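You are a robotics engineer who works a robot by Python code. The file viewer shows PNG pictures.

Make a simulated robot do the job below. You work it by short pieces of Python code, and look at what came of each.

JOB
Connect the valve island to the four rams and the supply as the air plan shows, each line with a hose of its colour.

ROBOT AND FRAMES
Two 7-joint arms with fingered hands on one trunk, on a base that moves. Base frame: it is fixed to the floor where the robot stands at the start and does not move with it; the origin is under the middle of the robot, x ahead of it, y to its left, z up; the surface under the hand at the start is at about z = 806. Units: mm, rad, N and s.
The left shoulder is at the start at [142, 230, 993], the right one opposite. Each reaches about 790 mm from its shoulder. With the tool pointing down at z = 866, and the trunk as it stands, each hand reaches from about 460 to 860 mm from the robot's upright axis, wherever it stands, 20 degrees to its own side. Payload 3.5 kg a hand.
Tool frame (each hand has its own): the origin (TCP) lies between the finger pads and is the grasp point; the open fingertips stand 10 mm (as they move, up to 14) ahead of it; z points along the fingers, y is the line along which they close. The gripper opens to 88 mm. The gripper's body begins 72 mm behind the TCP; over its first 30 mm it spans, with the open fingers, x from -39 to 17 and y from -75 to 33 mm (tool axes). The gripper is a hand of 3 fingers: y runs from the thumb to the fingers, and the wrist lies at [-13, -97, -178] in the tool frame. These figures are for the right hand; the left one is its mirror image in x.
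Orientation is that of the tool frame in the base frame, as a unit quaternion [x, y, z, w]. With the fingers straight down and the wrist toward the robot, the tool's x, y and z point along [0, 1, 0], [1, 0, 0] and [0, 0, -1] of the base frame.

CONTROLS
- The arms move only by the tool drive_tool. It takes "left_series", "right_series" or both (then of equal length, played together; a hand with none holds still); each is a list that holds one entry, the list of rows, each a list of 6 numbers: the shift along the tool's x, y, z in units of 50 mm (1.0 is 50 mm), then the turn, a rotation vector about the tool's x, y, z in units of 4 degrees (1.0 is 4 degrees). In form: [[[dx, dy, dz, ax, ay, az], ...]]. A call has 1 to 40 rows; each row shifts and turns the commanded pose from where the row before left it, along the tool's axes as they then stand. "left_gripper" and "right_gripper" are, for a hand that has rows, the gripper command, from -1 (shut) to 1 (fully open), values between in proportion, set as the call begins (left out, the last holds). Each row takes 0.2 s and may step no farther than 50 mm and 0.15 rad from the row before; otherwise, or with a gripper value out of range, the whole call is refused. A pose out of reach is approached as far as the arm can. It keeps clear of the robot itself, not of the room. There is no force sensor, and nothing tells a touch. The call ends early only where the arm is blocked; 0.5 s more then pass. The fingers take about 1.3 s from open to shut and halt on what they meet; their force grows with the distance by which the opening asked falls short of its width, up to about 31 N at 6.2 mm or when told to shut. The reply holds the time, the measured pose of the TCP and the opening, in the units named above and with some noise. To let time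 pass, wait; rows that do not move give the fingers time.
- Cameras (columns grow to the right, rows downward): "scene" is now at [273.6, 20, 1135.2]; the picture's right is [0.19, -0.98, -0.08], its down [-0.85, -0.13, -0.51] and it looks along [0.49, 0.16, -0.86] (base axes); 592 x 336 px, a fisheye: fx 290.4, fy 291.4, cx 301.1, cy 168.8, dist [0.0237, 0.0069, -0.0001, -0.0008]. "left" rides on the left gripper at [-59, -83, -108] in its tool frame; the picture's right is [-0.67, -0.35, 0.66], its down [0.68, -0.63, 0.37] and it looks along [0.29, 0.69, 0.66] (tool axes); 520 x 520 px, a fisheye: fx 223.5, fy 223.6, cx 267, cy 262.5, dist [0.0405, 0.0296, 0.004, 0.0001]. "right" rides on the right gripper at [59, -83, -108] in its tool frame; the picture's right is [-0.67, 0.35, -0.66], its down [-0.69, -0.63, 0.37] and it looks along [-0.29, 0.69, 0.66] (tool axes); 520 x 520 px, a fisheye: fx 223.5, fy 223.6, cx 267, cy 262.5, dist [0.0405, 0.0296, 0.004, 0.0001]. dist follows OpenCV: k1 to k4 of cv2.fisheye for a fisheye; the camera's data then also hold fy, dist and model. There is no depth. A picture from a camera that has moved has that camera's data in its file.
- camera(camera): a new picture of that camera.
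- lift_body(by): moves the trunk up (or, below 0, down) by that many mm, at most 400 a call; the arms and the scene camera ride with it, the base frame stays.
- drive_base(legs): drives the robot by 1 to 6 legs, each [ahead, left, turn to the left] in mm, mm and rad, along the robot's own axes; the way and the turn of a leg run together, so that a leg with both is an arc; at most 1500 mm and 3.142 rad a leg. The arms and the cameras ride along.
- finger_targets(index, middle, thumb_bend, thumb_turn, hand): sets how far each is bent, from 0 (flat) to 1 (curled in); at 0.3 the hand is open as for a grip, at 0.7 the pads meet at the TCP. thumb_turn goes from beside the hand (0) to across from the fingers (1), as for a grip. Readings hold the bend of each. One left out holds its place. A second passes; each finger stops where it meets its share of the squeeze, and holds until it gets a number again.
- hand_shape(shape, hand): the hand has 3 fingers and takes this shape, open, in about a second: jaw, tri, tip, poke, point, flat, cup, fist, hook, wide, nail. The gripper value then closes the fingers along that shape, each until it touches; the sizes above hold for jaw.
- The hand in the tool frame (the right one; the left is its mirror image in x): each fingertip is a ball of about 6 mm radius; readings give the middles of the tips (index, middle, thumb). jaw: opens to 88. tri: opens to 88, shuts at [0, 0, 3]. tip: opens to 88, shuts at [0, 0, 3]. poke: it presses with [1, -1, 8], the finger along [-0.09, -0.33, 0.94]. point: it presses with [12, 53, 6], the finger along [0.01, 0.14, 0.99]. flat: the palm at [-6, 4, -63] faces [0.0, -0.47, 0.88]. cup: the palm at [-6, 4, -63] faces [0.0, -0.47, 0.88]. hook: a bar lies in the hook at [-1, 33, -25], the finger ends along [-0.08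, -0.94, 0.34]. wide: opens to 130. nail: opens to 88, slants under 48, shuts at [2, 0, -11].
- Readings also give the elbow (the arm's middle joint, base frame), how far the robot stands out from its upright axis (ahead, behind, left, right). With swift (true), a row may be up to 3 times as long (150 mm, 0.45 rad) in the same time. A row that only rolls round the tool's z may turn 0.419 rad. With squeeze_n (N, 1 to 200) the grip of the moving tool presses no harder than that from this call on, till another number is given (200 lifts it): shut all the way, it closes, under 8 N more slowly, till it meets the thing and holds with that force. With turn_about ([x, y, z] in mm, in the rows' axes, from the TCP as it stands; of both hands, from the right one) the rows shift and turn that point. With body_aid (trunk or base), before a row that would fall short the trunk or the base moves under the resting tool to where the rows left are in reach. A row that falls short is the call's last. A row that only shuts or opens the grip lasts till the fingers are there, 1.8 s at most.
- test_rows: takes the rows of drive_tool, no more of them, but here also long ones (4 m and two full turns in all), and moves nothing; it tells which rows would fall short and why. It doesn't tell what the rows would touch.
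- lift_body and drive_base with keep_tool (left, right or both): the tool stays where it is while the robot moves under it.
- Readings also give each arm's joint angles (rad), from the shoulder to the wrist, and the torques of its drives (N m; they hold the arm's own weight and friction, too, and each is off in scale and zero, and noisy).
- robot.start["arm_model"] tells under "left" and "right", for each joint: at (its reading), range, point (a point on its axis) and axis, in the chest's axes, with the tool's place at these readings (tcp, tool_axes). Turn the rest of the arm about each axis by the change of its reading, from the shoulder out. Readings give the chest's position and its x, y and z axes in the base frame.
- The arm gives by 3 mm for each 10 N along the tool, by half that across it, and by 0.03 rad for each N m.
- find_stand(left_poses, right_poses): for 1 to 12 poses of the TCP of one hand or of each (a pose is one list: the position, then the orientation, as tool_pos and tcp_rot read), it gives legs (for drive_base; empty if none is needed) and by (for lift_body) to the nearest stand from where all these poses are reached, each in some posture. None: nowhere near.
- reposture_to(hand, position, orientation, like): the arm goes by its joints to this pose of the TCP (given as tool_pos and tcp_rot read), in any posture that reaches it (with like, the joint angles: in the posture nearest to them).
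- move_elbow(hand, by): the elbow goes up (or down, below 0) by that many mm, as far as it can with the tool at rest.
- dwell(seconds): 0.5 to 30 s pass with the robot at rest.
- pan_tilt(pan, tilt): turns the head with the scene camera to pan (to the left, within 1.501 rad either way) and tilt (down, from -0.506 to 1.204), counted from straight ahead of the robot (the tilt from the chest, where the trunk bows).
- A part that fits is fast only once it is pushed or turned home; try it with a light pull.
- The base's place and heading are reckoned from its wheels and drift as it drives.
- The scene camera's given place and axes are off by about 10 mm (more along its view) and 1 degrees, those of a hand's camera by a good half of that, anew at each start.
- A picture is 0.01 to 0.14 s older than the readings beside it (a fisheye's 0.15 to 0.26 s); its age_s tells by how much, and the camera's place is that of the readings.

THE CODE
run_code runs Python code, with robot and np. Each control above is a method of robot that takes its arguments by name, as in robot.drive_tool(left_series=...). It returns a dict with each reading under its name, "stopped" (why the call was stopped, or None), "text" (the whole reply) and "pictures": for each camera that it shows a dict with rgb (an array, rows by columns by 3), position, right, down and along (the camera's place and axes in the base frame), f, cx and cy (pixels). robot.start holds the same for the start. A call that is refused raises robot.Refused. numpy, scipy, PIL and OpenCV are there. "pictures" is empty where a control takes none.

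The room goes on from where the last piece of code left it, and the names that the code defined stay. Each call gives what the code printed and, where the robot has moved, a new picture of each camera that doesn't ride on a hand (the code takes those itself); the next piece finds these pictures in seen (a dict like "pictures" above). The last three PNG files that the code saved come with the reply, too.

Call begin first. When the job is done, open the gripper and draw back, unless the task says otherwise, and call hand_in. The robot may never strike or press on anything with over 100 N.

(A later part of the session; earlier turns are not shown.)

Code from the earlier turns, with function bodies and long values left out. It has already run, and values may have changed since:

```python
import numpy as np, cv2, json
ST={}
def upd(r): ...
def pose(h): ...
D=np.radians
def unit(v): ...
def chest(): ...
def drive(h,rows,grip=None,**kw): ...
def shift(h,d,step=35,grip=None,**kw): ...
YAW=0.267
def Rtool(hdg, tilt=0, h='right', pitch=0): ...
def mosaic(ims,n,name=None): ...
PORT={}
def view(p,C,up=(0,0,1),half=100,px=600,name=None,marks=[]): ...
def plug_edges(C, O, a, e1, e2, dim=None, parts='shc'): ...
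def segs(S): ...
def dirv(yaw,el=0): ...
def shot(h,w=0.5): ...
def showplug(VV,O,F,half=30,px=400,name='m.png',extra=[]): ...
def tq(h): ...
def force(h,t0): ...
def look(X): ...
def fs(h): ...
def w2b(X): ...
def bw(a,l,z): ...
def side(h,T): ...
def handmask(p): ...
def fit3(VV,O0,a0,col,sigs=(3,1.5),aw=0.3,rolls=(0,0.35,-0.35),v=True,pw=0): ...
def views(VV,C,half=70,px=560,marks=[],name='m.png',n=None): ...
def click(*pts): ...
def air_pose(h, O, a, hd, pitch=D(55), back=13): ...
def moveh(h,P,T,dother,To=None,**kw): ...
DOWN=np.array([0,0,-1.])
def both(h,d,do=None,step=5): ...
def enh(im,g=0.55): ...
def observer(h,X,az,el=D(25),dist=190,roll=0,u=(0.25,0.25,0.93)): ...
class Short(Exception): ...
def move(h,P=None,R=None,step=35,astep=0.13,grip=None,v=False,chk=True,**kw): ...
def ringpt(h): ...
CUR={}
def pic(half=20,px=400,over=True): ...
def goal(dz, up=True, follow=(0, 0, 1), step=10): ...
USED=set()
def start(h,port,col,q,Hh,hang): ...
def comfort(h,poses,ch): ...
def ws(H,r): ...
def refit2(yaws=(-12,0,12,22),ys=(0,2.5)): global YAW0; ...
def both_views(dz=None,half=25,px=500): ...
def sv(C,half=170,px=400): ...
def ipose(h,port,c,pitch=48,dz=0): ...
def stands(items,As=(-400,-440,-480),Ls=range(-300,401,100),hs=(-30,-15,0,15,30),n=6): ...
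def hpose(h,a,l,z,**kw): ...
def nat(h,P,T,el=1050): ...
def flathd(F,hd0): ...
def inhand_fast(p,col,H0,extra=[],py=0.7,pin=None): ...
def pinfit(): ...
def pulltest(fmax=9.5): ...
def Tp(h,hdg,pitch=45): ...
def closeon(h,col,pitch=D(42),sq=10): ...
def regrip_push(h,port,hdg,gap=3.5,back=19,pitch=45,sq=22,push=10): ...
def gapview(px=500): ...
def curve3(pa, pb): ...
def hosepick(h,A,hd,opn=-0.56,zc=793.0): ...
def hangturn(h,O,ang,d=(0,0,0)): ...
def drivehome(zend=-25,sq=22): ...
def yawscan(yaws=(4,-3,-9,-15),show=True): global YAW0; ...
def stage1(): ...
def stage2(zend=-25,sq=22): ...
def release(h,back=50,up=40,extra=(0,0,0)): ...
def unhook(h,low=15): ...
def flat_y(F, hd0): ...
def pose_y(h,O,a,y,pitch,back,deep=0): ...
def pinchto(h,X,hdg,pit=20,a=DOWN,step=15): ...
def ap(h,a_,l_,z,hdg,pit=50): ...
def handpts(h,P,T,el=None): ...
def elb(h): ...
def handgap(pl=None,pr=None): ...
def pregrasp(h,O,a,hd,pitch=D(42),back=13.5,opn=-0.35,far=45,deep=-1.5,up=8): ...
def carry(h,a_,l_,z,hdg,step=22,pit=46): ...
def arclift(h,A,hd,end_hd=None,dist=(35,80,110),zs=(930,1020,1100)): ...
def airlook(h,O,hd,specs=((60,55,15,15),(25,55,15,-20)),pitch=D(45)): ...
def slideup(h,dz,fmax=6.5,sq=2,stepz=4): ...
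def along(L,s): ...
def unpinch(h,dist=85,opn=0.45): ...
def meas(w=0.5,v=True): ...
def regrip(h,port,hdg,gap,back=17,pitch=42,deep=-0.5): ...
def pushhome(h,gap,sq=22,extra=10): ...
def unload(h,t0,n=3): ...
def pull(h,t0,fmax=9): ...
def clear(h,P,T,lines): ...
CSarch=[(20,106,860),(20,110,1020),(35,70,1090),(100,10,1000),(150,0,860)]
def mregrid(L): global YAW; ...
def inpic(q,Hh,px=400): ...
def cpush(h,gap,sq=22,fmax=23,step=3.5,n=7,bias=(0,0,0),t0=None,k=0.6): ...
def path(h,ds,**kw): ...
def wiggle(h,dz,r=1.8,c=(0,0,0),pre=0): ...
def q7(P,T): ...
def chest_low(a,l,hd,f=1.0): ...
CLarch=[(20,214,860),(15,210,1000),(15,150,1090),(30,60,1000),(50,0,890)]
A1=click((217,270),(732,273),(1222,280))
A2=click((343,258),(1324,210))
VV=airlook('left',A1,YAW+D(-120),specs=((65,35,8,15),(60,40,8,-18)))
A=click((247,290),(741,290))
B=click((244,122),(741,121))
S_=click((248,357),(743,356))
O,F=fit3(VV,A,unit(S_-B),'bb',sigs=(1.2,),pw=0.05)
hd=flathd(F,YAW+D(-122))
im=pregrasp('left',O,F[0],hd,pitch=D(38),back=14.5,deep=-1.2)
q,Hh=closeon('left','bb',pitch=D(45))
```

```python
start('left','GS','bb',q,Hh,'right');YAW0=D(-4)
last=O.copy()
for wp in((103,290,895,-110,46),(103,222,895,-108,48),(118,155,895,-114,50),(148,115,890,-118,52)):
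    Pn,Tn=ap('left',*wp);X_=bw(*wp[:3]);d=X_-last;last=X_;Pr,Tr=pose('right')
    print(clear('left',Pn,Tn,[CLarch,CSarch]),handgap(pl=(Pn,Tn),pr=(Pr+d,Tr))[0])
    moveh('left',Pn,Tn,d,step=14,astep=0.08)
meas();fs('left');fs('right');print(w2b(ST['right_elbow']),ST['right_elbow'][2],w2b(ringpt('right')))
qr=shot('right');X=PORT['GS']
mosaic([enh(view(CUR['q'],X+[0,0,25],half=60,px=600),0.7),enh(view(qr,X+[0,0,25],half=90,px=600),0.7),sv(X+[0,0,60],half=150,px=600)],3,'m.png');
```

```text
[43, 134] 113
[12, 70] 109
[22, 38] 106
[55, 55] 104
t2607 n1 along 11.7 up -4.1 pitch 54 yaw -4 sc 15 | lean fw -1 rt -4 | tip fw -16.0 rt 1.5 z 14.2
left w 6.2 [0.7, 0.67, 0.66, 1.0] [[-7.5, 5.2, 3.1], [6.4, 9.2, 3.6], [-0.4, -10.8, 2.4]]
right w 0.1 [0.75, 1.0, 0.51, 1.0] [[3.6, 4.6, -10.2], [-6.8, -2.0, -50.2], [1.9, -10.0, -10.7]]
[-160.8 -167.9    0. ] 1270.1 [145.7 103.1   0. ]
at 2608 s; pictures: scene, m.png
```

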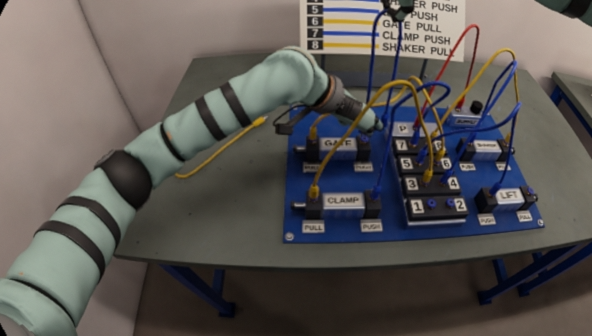

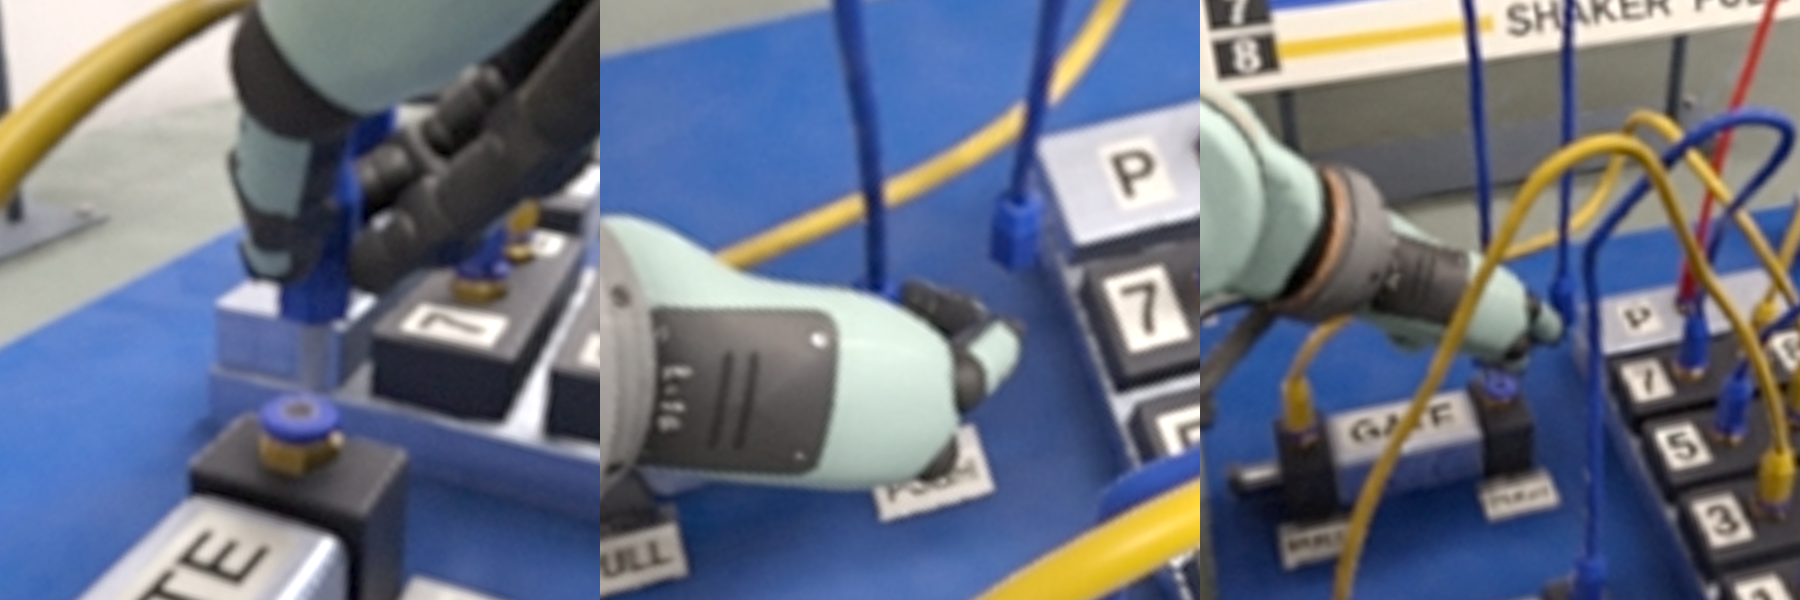

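```python
shift('right',[0,0,-5],step=5);goal(7,follow=(0.7,0.7,1),step=8);meas();R=yawscan(yaws=(4,-2,-8,-14));fs('left')
```

```text
t2611 n1 along 12.2 up -3.8 pitch 55 yaw -4 sc 14 | lean fw 0 rt -1 | tip fw -0.5 rt 1.2 z 6.5
yaw 4 pitch 65 up -3.9 y 0.2 sc 15.1 | lean fw 14 rt -1 | tip fw 6.1 rt 1.2 z 7.2
yaw -2 pitch 57 up -3.7 y -0.0 sc 14.3 | lean fw 3 rt -1 | tip fw 0.7 rt 1.1 z 6.6
yaw -8 pitch 51 up -3.8 y 0.2 sc 14.0 | lean fw -5 rt -1 | tip fw -2.8 rt 1.0 z 6.7
yaw -14 pitch 44 up -3.7 y 0.0 sc 13.3 | lean fw -14 rt -2 | tip fw -7.4 rt 0.7 z 6.6
left w 6.4 [0.7, 0.67, 0.66, 1.0] [[-7.5, 5.2, 3.1], [6.4, 9.2, 3.6], [-0.4, -10.8, 2.4]]
at 2611 s; pictures: scene, m.png
```

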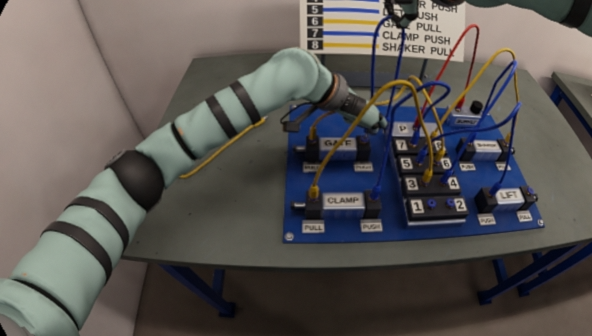

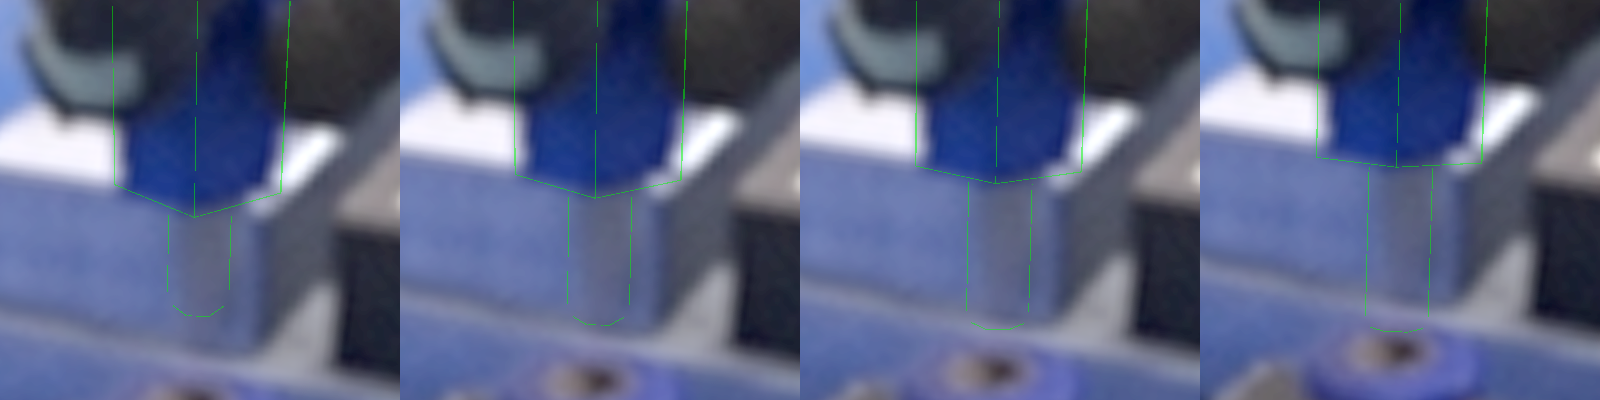

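```python
c=CUR;meas();e=c['e'];both('left',-(e@c['fw'])*c['fw']-(e@c['rt']+0.6)*c['rt']+[0,0,3.2-e[2]],step=4);meas();im0=pic();im1=pic(14,over=False)
mosaic([im0,im1],2,'m.png');
```

```text
t2611 n1 along 12.2 up -4.1 pitch 56 yaw -4 sc 15 | lean fw 1 rt -1 | tip fw -0.0 rt 0.7 z 6.5
t2613 n1 along 12.6 up -4.2 pitch 56 yaw -4 sc 15 | lean fw 1 rt -1 | tip fw 1.1 rt -0.8 z 2.8
at 2613 s; pictures: scene, m.png
```

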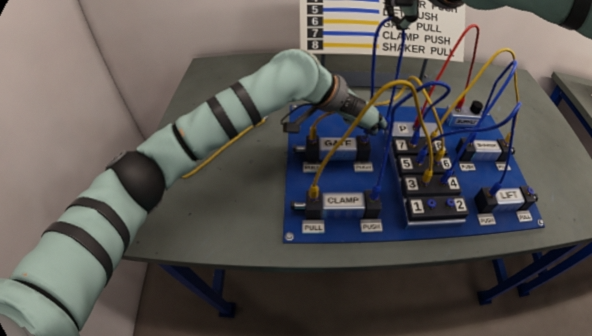

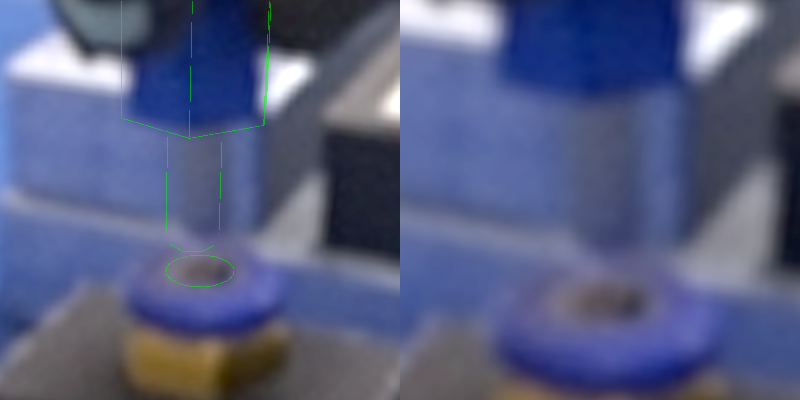

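```python
CUR['t0']=tq('left');z0=pose('left')[0][2];CUR['z0']=z0-3.0;CUR['far']=False
both('left',-0.5*c['fw']+[0,0,-8],step=2.0);meas();print('hz',pose('left')[0][2]-CUR['z0'],force('left',CUR['t0']));CUR['zc']=-5
mosaic([pic(),pic(14,over=False)],2,'m.png');fs('left')
```

```text
t2615 n0 along 11.4 up -3.3 pitch 56 yaw -4 sc 12 | lean fw 2 rt -2 | tip fw -1.6 rt -0.5 z -0.6
hz -2.5 [ 1.8 -2.1 -7.6]
left w 7.2 [0.71, 0.68, 0.65, 1.0] [[-6.8, 4.5, 2.1], [8.5, 9.1, 2.2], [0.6, -11.8, 2.5]]
at 2615 s; pictures: scene, m.png
```

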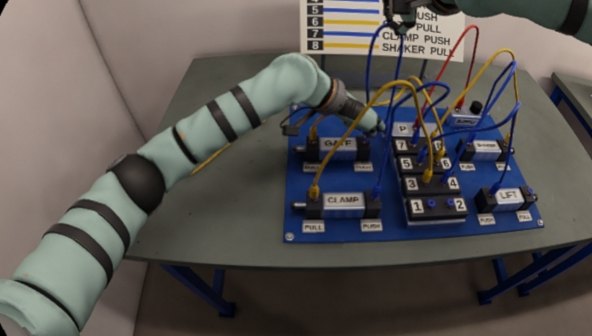

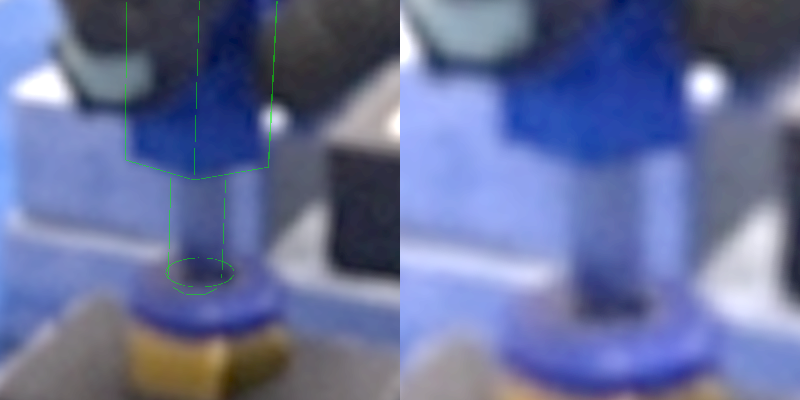

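```python
both('left',[0,0,6.0],step=6);shift('left',-2.4*c['fw']);a=shot('left');CUR['t0']=tq('left')
both('left',[0,0,-6.5],step=2.0);meas();print('hz',pose('left')[0][2]-CUR['z0'],force('left',CUR['t0']));CUR['zc']=-5.5
mosaic([enh(view(a,PORT['GS']+[0,0,8],half=14,px=400),0.65),pic(),pic(14,over=False)],3,'m.png');fs('left')
```

```text
t2619 n0 along 12.4 up -4.0 pitch 54 yaw -4 sc 14 | lean fw -0 rt -0 | tip fw -4.4 rt 0.8 z -4.0
hz -4.300000000000068 [-2.   1.9 -1.3]
left w 7.1 [0.7, 0.68, 0.65, 1.0] [[-8.1, 5.1, 3.3], [6.8, 9.5, 3.1], [0.1, -10.9, 1.2]]
at 2619 s; pictures: scene, m.png
```

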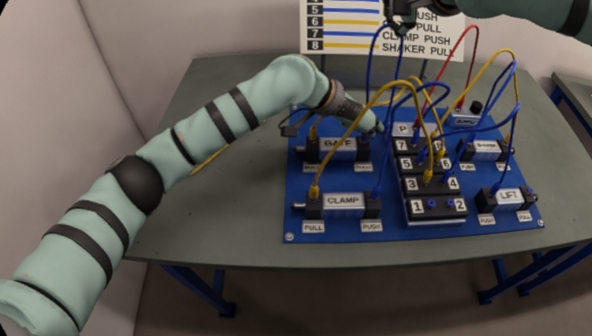

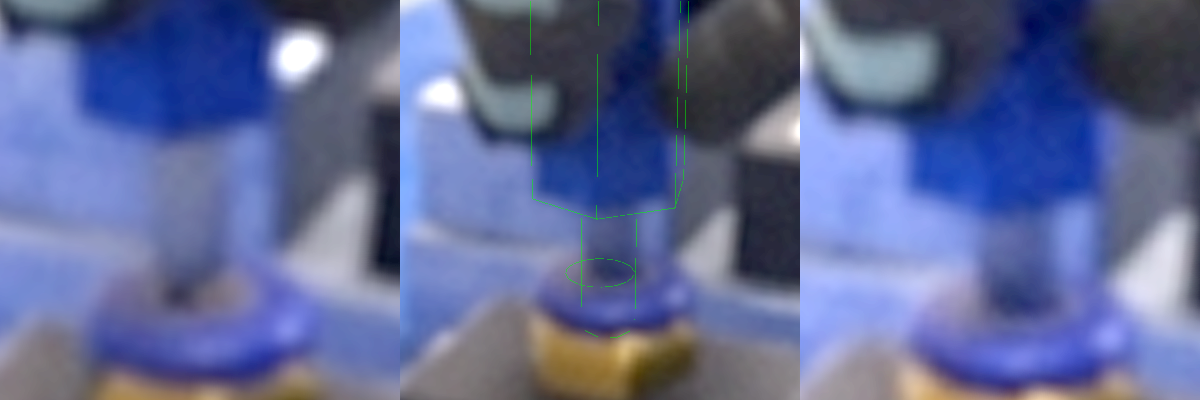

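```python
YAW0=D(1);t0=CUR['t0']
both('left',[0,0,-5],step=2.0);print('hz',pose('left')[0][2]-CUR['z0'],force('left',t0));meas(v=False);pinfit();fs('left')
mosaic([pic(),pic(over=False)],2,'m.png');
```

```text
hz -8.899999999999977 [-3.   2.2 -2.2]
pin: along 13.0 up -4.1 y 0.2 pitch 65 yaw 4 sc 14 | lean fw 13 rt -1 | face z 6.9
left w 7.2 [0.71, 0.68, 0.65, 1.0] [[-8.1, 5.1, 3.3], [7.2, 8.8, 1.4], [0.1, -10.9, 1.2]]
at 2621 s; pictures: scene, m.png
```

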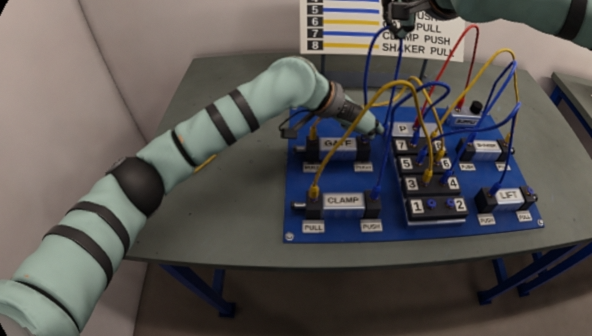

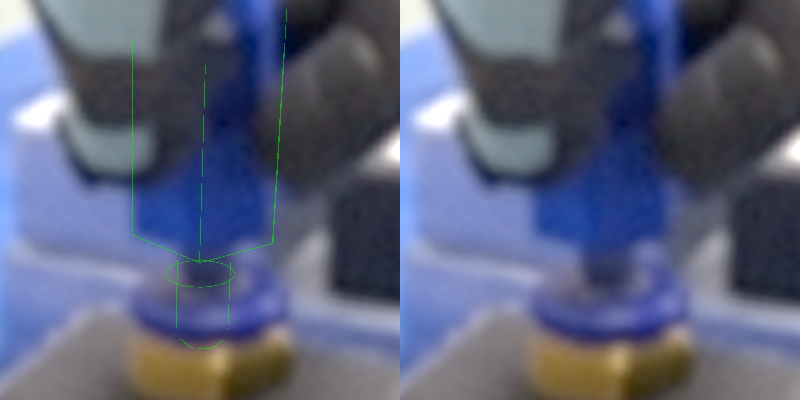

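```python
shift('right',[0,0,-8],step=5);CUR['hang']=None;X=PORT['GS'];P0,T0=pose('left')
drive('left',[[0]*6],-1,squeeze_n=13)
wiggle('left',5,r=1.0,pre=5);print(pose('left')[0]-P0,force('left',t0));fs('left');q1=shot('left')
mosaic([enh(view(k,X+[0,0,10],half=22,px=500),0.6) for k in (q1,)],1,'m.png');
```

```text
[-1.5 -0.2 -6.9] [-1.6  2.4 -8.6]
left w 6.3 [0.7, 0.67, 0.66, 1.0] [[-6.9, 5.1, 2.9], [7.2, 10.3, 3.7], [1.4, -10.1, 2.3]]
at 2626 s; pictures: scene, m.png
```

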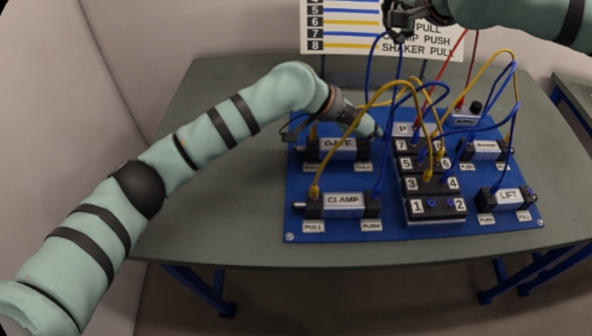

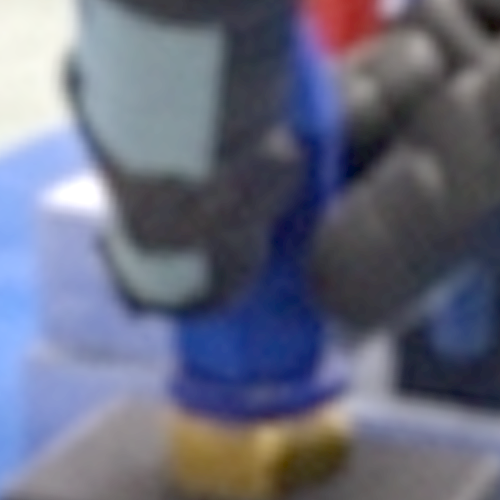

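```python
wiggle('left',3,r=0.7,pre=1);print(pose('left')[0]-P0,force('left',t0));fs('left')
unload('left',t0);q5=pull('left',t0);fs('left')
drive('left',[[0]*6],-0.38,squeeze_n=10);q6=shot('left')
mosaic([enh(view(k,X+[0,0,12],half=26,px=500),0.65) for k in (q5,q6)],2,'m.png');
```

```text
[-1.  -1.3 -7.5] [ -4.6   3.  -13.3]
left w 6.3 [0.71, 0.67, 0.66, 1.0] [[-6.4, 3.9, 3.1], [7.2, 10.3, 3.7], [1.4, -10.1, 2.3]]
unloaded [ 3.6  0.1 -2.7]
 pull dz 0.4 Fz 1.8; pull dz 0.9 Fz 4.9; pull dz 1.2 Fz 5.6; pull dz 1.7 Fz 9.9;left w 4.5 [0.7, 0.67, 0.67, 1.0] [[-6.4, 6.4, 3.5], [6.8, 9.2, 2.6], [-1.2, -10.2, 2.6]]
at 2636 s; pictures: scene, m.png
```

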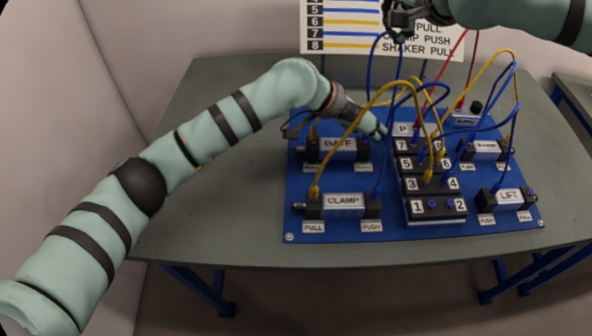

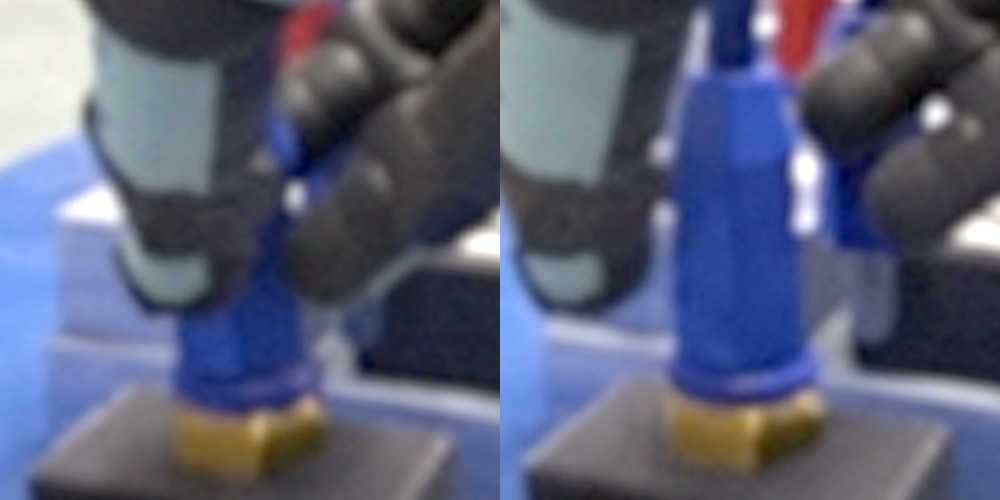

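```python
USED.add('GS')
P,T=pose('left');move('left',P+24*side('left',T)+[0,0,6],T,step=8)
move('left',*ap('left',100,175,890,-110,50),step=12)
print(w2b(ringpt('right')),ringpt('right')[2])
move('right',*hpose('right',132,112,1107,hd=-8,tilt=0,pitch=-20),step=6,astep=0.05);fs('right')
upd(robot.dwell(seconds=4));ql=shot('left');qr=shot('right');s=shot('scene')
views([s,ql,qr],bw(125,80,880),half=90,px=600)
LP=[ap('left',115,90,855,-112,42),ap('left',110,150,1130,-105,50),ap('left',-30,20,1130,-90,50),ipose('left','1',158,pitch=55)]
C=stands([('left',LP),('right',[hpose('right',132,112,1107,hd=-8,tilt=0,pitch=-20)])],As=(-440,-490,-540),Ls=(50,140,230),hs=(-15,0),n=6)
print([comfort('left',[p],chest())[0] for p in LP])
```

```text
[152.7  92.8   0. ] 1107.2498957619873
right w 0.1 [0.75, 1.0, 0.51, 1.0] [[3.6, 4.6, -10.2], [-6.8, -2.0, -50.2], [1.9, -10.0, -10.7]]
(np.float64(0.0541311137061302), -490, 140, 0, [0.05, 0.01])
(np.float64(0.09236135413817634), -540, 140, 0, [0.09, 0.0])
(np.float64(0.1022440674938049), -490, 230, -15, [0.06, 0.0])
(np.float64(0.18555214197964706), -490, 50, 0, [0.14, 0.05])
(np.float64(0.2624627669378196), -540, 230, -15, [0.04, 0.17])
(np.float64(0.29469572445795084), -440, 230, -15, [0.25, 0.0])
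[np.float64(0.012475741129695895), 0, np.float64(0.41740965264076413), np.float64(0.03508080325550206)]
at 2647 s; pictures: scene, m.png
```

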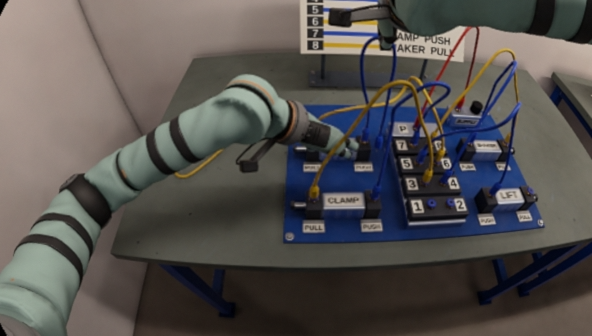

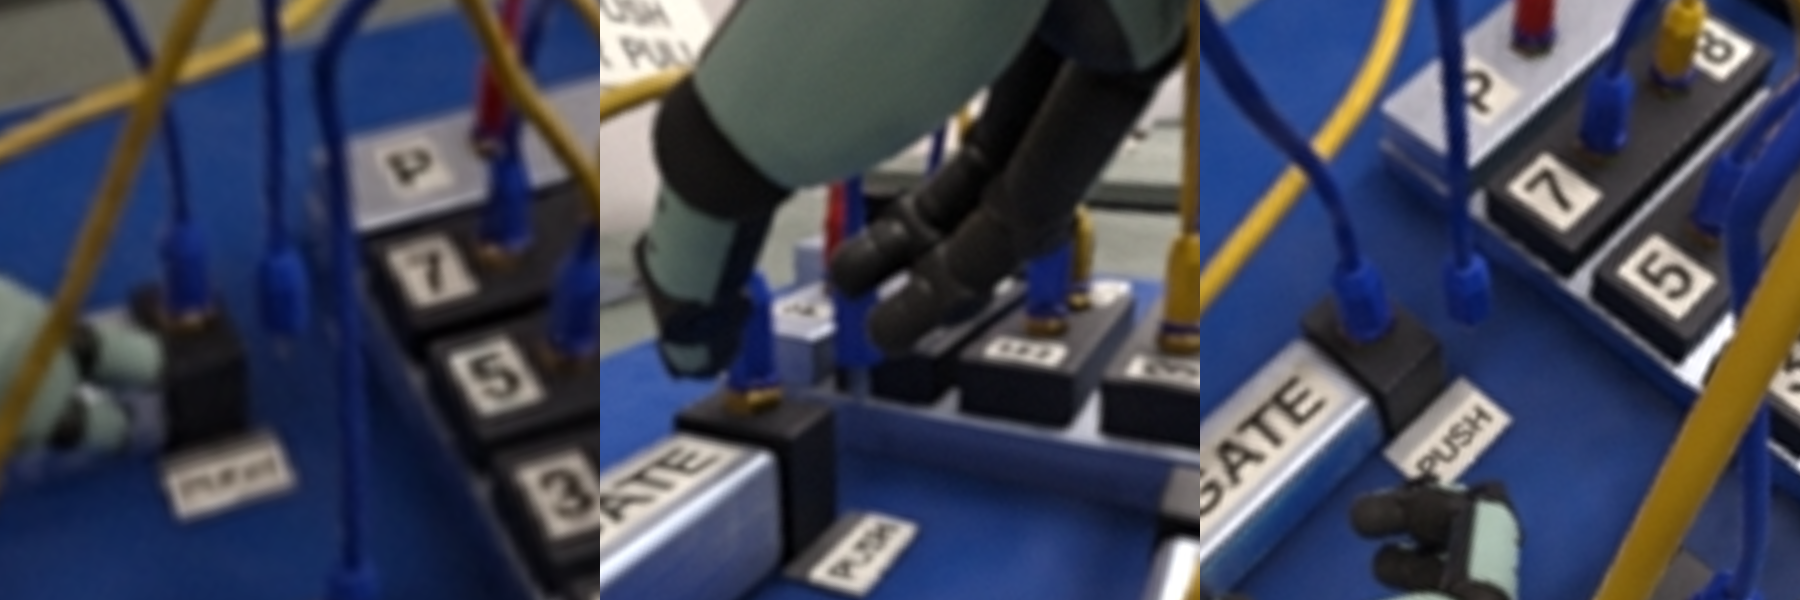

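```python
p=hpose('right',103,130,1100,hd=-22,tilt=0,pitch=-20);print(handgap(pr=p),comfort('right',[p],chest())[0],clear('right',*p,[CLarch,CSarch]))
move('right',*p,step=6,astep=0.05);fs('right')
upd(robot.dwell(seconds=4));ql=shot('left');qr=shot('right');s=shot('scene')
views([s,ql,qr],bw(115,90,880),half=90,px=600)
```

```text
(72, np.int64(8), np.int64(2)) 1.5840084186699546 [33, 58]
right w 0.1 [0.75, 1.0, 0.51, 1.0] [[3.6, 4.6, -10.2], [-6.8, -2.0, -50.2], [1.9, -10.0, -10.7]]
at 2654 s; pictures: scene, m.png
```

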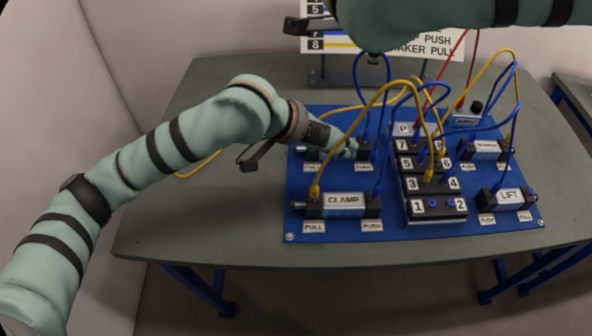

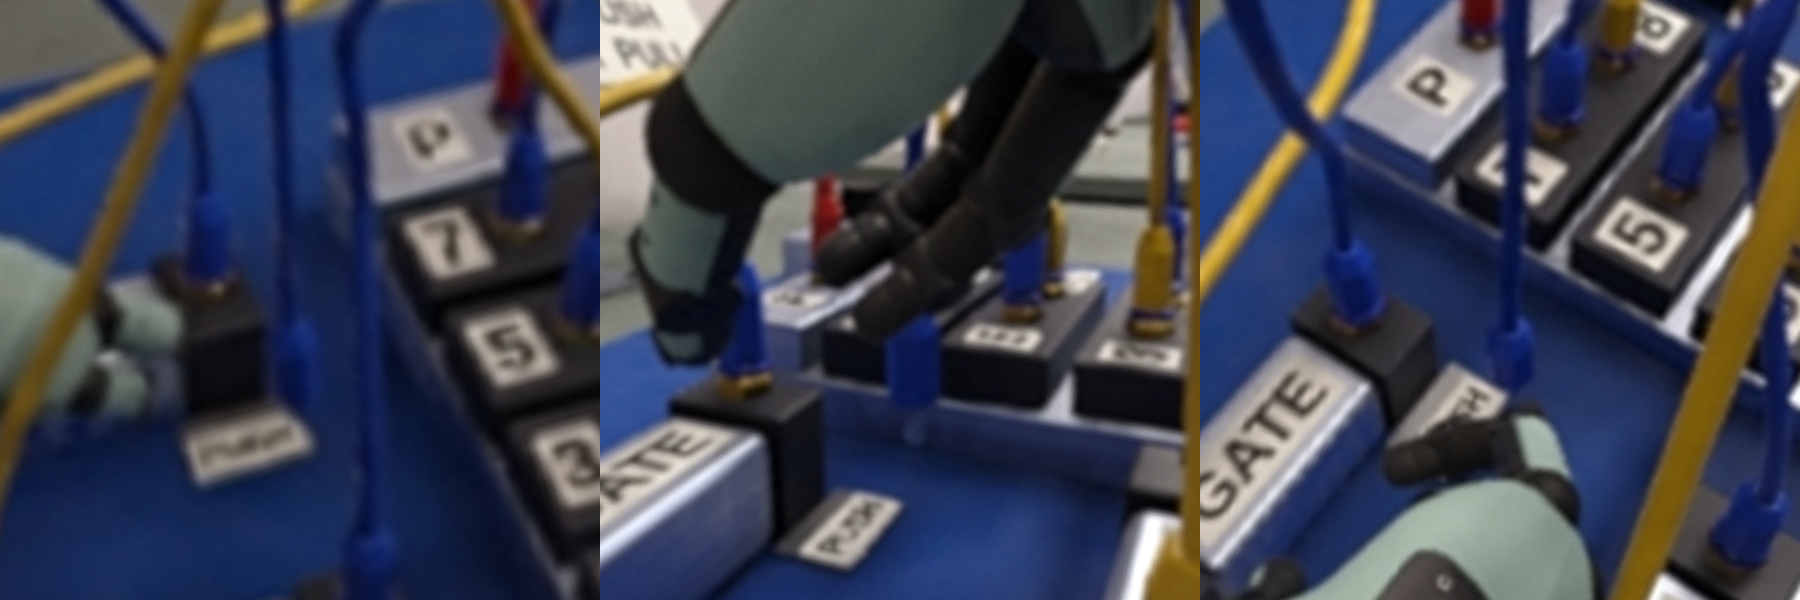

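```python
B1=click((297,395),(913,405),(1513,383));print(w2b(B1),B1[2])
BOX={'gate':((140,180),(88,232),850),'clamp':((0,40),(88,232),850),'island':((-25,225),(-78,38),852)}
def boxclear(h,P,T):
    A,ra=handpts(h,P,T,None);Bq=np.array([[*w2b(x)[:2],x[2]] for x in A]);out={}
    for k,(aa,ll,zt) in BOX.items():
        d=np.stack([np.maximum(0,np.maximum(aa[0]-Bq[:,0],Bq[:,0]-aa[1])),np.maximum(0,np.maximum(ll[0]-Bq[:,1],Bq[:,1]-ll[1])),np.maximum(0,Bq[:,2]-zt)],1);out[k]=round((np.linalg.norm(d,axis=1)-ra).min())
    return out
Aleg=[(160,106,860),(155,115,930),(110,150,1050)]
for hg in(-95,-105,-115,-125):
    for pt in(38,50):
        p=air_pose('left',B1,DOWN,YAW+D(hg),D(pt),14);print(hg,pt,boxclear('left',*p),clear('left',*p,[CLarch,CSarch,Aleg,[(100,0,860),(100,0,920)]]),handgap(pl=p)[0])
```

```text
click [458.8 164.8 848.5] [0.9 1.9 1.4]
[106.1  95.8   0. ] 848.5089545440477
-95 38 {'gate': 23, 'clamp': 16, 'island': 17} [-6, -6, 43, 39] 89
-95 50 {'gate': 23, 'clamp': 36, 'island': 20} [-31, 5, 43, 37] 55
-105 38 {'gate': 22, 'clamp': 14, 'island': 20} [-31, 4, 40, 48] 89
-105 50 {'gate': 22, 'clamp': 36, 'island': 22} [-20, 13, 40, 45] 56
-115 38 {'gate': 19, 'clamp': 14, 'island': 24} [-19, 6, 37, 58] 90
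-115 50 {'gate': 19, 'clamp': 34, 'island': 24} [-1, 16, 37, 53] 59
-125 38 {'gate': 16, 'clamp': 17, 'island': 27} [2, 3, 33, 64] 93
-125 50 {'gate': 16, 'clamp': 29, 'island': 27} [22, 13, 33, 62] 64
at 2654 s; pictures: none, as the robot has not moved
```

```python
ql['mask']=handmask(ql)
p=ap('left',98,148,893,-135,50);print(clear('left',*p,[CLarch,CSarch,Aleg,[(160,214,860),(158,200,920),(158,150,938)]]))
move('left',*p,step=10,astep=0.08);q2=shot('left');q2['mask']=handmask(q2);qr=shot('right')
views([ql,q2,qr],B1+[0,0,6],half=35,px=500)
```

```text
[28, 18, 50, 26]
at 2657 s; pictures: scene, m.png
```

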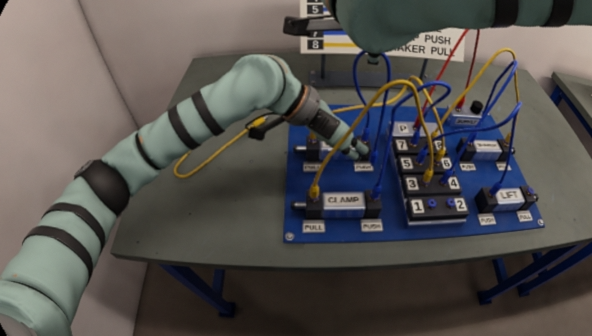

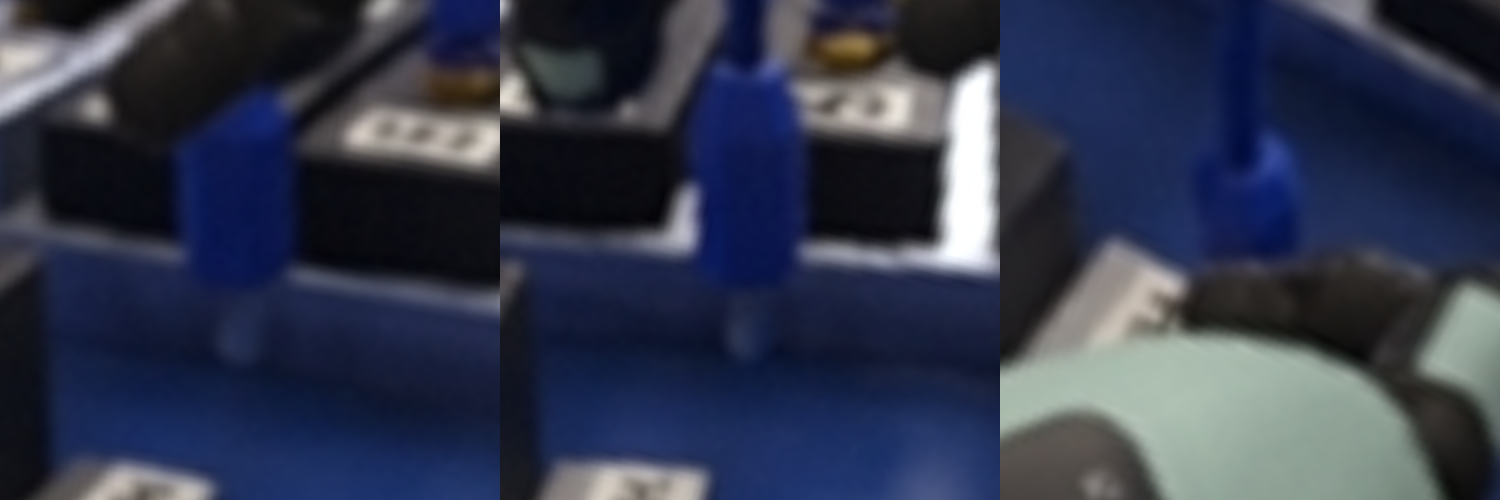

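```python
Tp_=click((748,68),(1241,165));S_=click((238,358),(747,355));print(w2b(Tp_),w2b(S_))
O,F=fit3([ql,q2],Tp_+[0,0,-31],DOWN,'bb',sigs=(1.2,),pw=0.1,aw=1.0);print(w2b(O));showplug([ql,q2,qr],O,F);hd=flathd(F,YAW+D(-128))
```

```text
click [457.9 167.1 881.9] [0.1 0.1]
click [457.2 169.3 840.1] [0.2 0.2]
[105.9  98.3   0. ] [105.9 100.6   0. ]
fit3 [457.9 167.  853.1] a [-0.03, -0.02, -1.0] score 16.7
[105.9  98.1   0. ]
flat heading -133
at 2657 s; pictures: m.png
```

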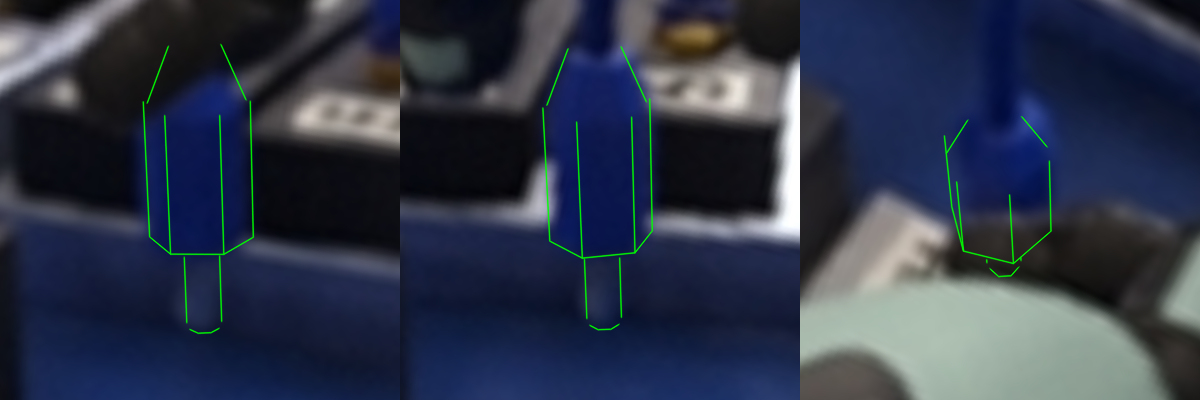

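```python
p=pose_y('left',O,DOWN,dirv(hd),D(42),14.5,0);print(boxclear('left',*p),clear('left',*p,[CLarch,CSarch,Aleg]))
im=pregrasp('left',O,DOWN,hd,pitch=D(42),back=14.5,deep=0.0,far=22,up=8)
q,Hh=closeon('left','bb',pitch=D(48))
mosaic([im,inpic(q,Hh)],2,'m.png');
```

```text
{'gate': 18, 'clamp': 25, 'island': 32} [24, 8, 31]
hand gap [88, 85]
grasp err [-0.1 -0.9 -0.3] n 0
left w 10.4 [0.7, 0.68, 0.63, 1.0] [[-7.0, 6.7, 2.7], [6.8, 9.2, 2.0], [-1.7, -11.7, 2.0]]
inhand along 14.9 up -3.3 y -0.1 pitch 56.4 yaw 2.8 roll -45 score 16.9 tip [-17.6  -1.2  28.2] w 9.0
at 2664 s; pictures: scene, m.png
```

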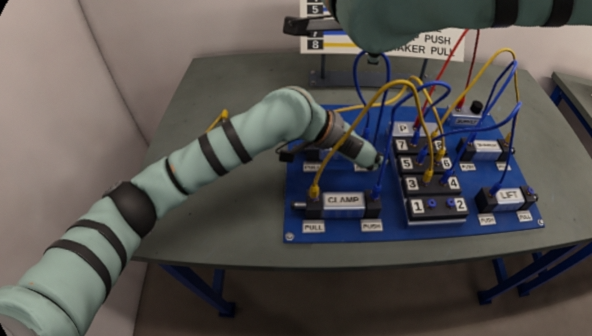

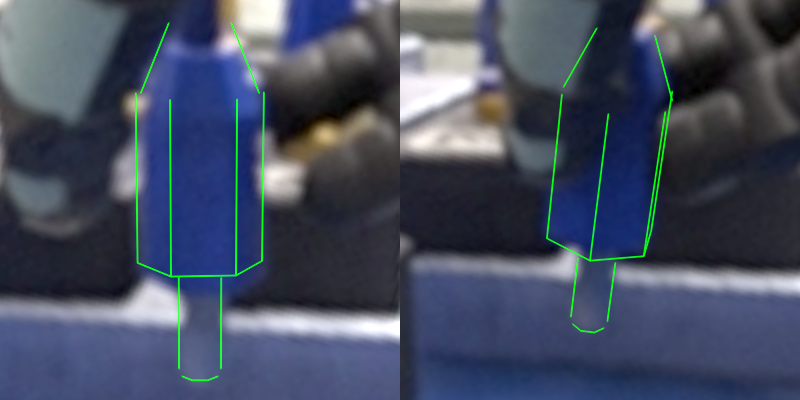

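```python
drive('left',[[0]*6],-0.38,squeeze_n=10);P,T=pose('left');shift('left',-2.0*side('left',T)+[0,0,-1.2]);upd(robot.dwell(seconds=1))
q0=shot('left');im=enh(view(q0,O+[0,0,8],half=25,px=400,marks=segs(plug_edges(q0['position'],O,*F))),0.7)
q,Hh=closeon('left','bb',pitch=D(52))
mosaic([im,inpic(q,Hh)],2,'m.png');
```

```text
left w 10.1 [0.66, 0.68, 0.64, 1.0] [[-7.1, 9.8, 2.4], [7.2, 8.3, 3.1], [-0.2, -11.9, 2.0]]
inhand along 13.1 up 1.2 y 0.1 pitch 62.2 yaw 1.6 roll -40 score 17.9 tip [-17.3   0.4  25.7] w 8.9
at 2669 s; pictures: scene, m.png
```

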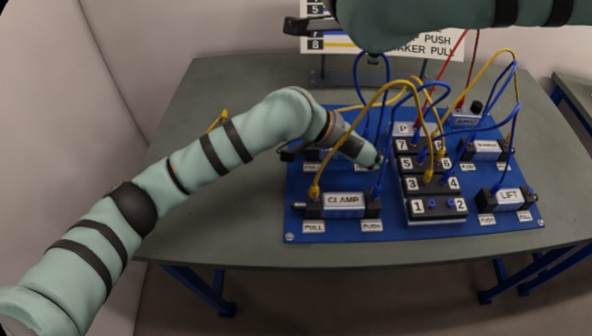

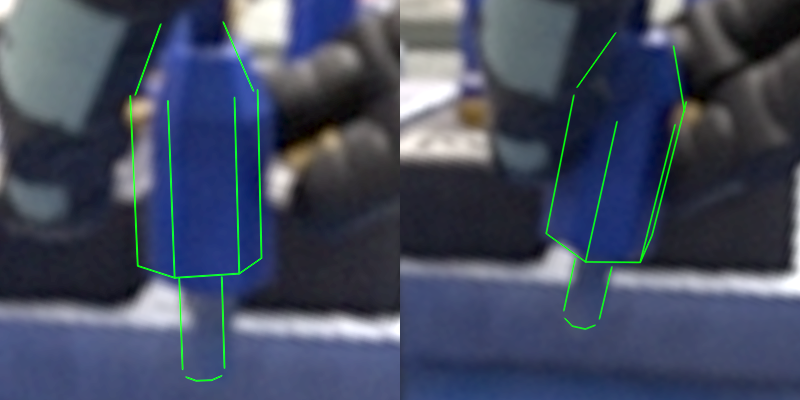

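```python
start('left','1','bb',q,Hh,None);YAW0=D(0)
shift('right',[0,0,-4],step=4);drive('right',[[0]*6],0.2);qa=shot('right')
P,T=pose('right');move('right',P-25*T[:,2],T,step=8);move('right',P-75*T[:,2]+[0,0,20],T,step=18);qb=shot('right')
mosaic([enh(view(k,bw(110,120,1060),half=140,px=600),0.7) for k in(qa,qb)],2,'m.png');fs('left')
for az,el,dist in[(55,20,330),(45,20,330),(65,22,330),(50,20,280)]:
    Po,To=observer('right',PORT['1']+[0,0,8],YAW+D(az),D(el),dist)
    print('  ',az,el,dist,np.round(w2b(Po)[:2]),round(Po[2]),clear('right',Po,To,[[(20,-146,860),(20,-135,1050),(20,-100,1100),(60,-30,980),(100,0,890)]]),'%.2f'%comfort('right',[(Po,To)],chest())[0],handgap(pr=(Po,To),pl=ipose('left','1',158,pitch=55))[0])
```

```text
left w 9.5 [0.67, 0.7, 0.65, 1.0] [[-7.1, 9.8, 2.4], [6.6, 6.4, 3.6], [0.2, -10.9, 1.6]]
   55 20 330 [ -35. -204.] 1009 [57] 1.31 148
   45 20 330 [ -70. -194.] 1009 [77] 1.40 143
   65 22 330 [   3. -202.] 1015 [38] 1.43 154
   50 20 280 [ -22. -164.] 992 [21] 1.29 108
at 2675 s; pictures: scene, m.png
```

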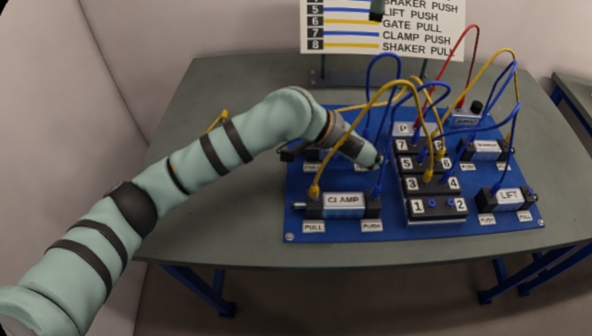

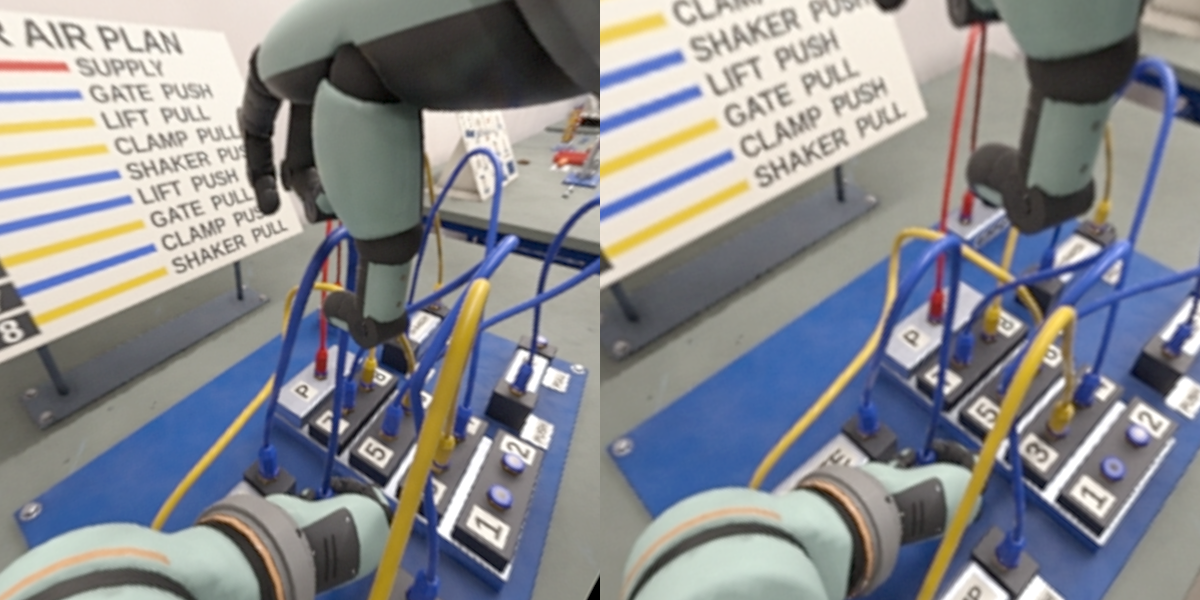

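```python
P,T=pose('right');move('right',bw(0,-80,1230),Rtool(YAW+D(15),0,'right',D(-20)))
move('right',bw(-110,-290,1160),Rtool(YAW+D(30),0,'right',D(-25)))
Po,To=observer('right',PORT['1']+[0,0,8],YAW+D(52),D(20),330)
try:move('right',Po+[0,0,30]-30*dirv(YAW+D(52)),To);move('right',Po,To)
except Short as e:
    print(e);nat('right',Po+[0,0,70]-70*dirv(YAW+D(52)),To);move('right',Po,To)
fs('left');look(bw(60,80,1020));ims=[]
for wp in((112,135,900,-127,52),(110,140,1000,-122,55),(105,130,1135,-115,52)):
    p=ap('left',*wp);print(clear('left',*p,[CLarch,CSarch]),handgap(pl=p)[0]);move('left',*p,step=18,astep=0.1);fs('left')
meas()
mosaic([sv(bw(110,110,1050),half=250,px=600),enh(view(shot('right'),bw(100,100,1050),half=250,px=600),0.7),inpic(CUR['q'],CUR['H'],600)],3,'m.png');
```

```text
right hand would fall short: row 4, 5 (row 4: joint 2, 5 at its end (1 is at the shoulder); short by 28.0 mm and 0.122 rad; another posture of the arm reaches the last pose; with body_aid the robot looks for a place from which the rows are in reach)
nat err 0.0009 [-0.1  1.   0.9  1.8  2.8 -1.3 -0.8]
right like [-0.14, 1.01, 0.87, 1.8, 2.81, -1.31, -0.78] got [-0.925, 1.424, 0.948, 1.78, -0.079, 1.107, 0.935] [ 372.4 -228.4 1078.1]
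left w 8.1 [0.67, 0.7, 0.65, 1.0] [[-7.6, 9.0, 3.1], [6.7, 6.2, 2.6], [0.2, -10.9, 1.6]]
[33, 25] 295
left w 8.2 [0.67, 0.7, 0.65, 1.0] [[-7.6, 9.0, 3.1], [6.7, 6.2, 2.6], [0.2, -10.9, 1.6]]
[22, 25] 286
left w 8.2 [0.67, 0.7, 0.65, 1.0] [[-7.6, 9.0, 3.1], [6.7, 6.2, 2.6], [0.2, -10.9, 1.6]]
[90, 76] 298
left w 8.2 [0.67, 0.7, 0.65, 1.0] [[-7.6, 9.0, 3.1], [6.7, 6.2, 2.6], [-1.5, -10.5, 2.2]]
t2693 n0 along 13.3 up 1.5 pitch 53 yaw 1 sc 28 | lean fw 1 rt -1 | tip fw -145.9 rt -79.7 z 256.3
at 2694 s; pictures: scene, m.png
```

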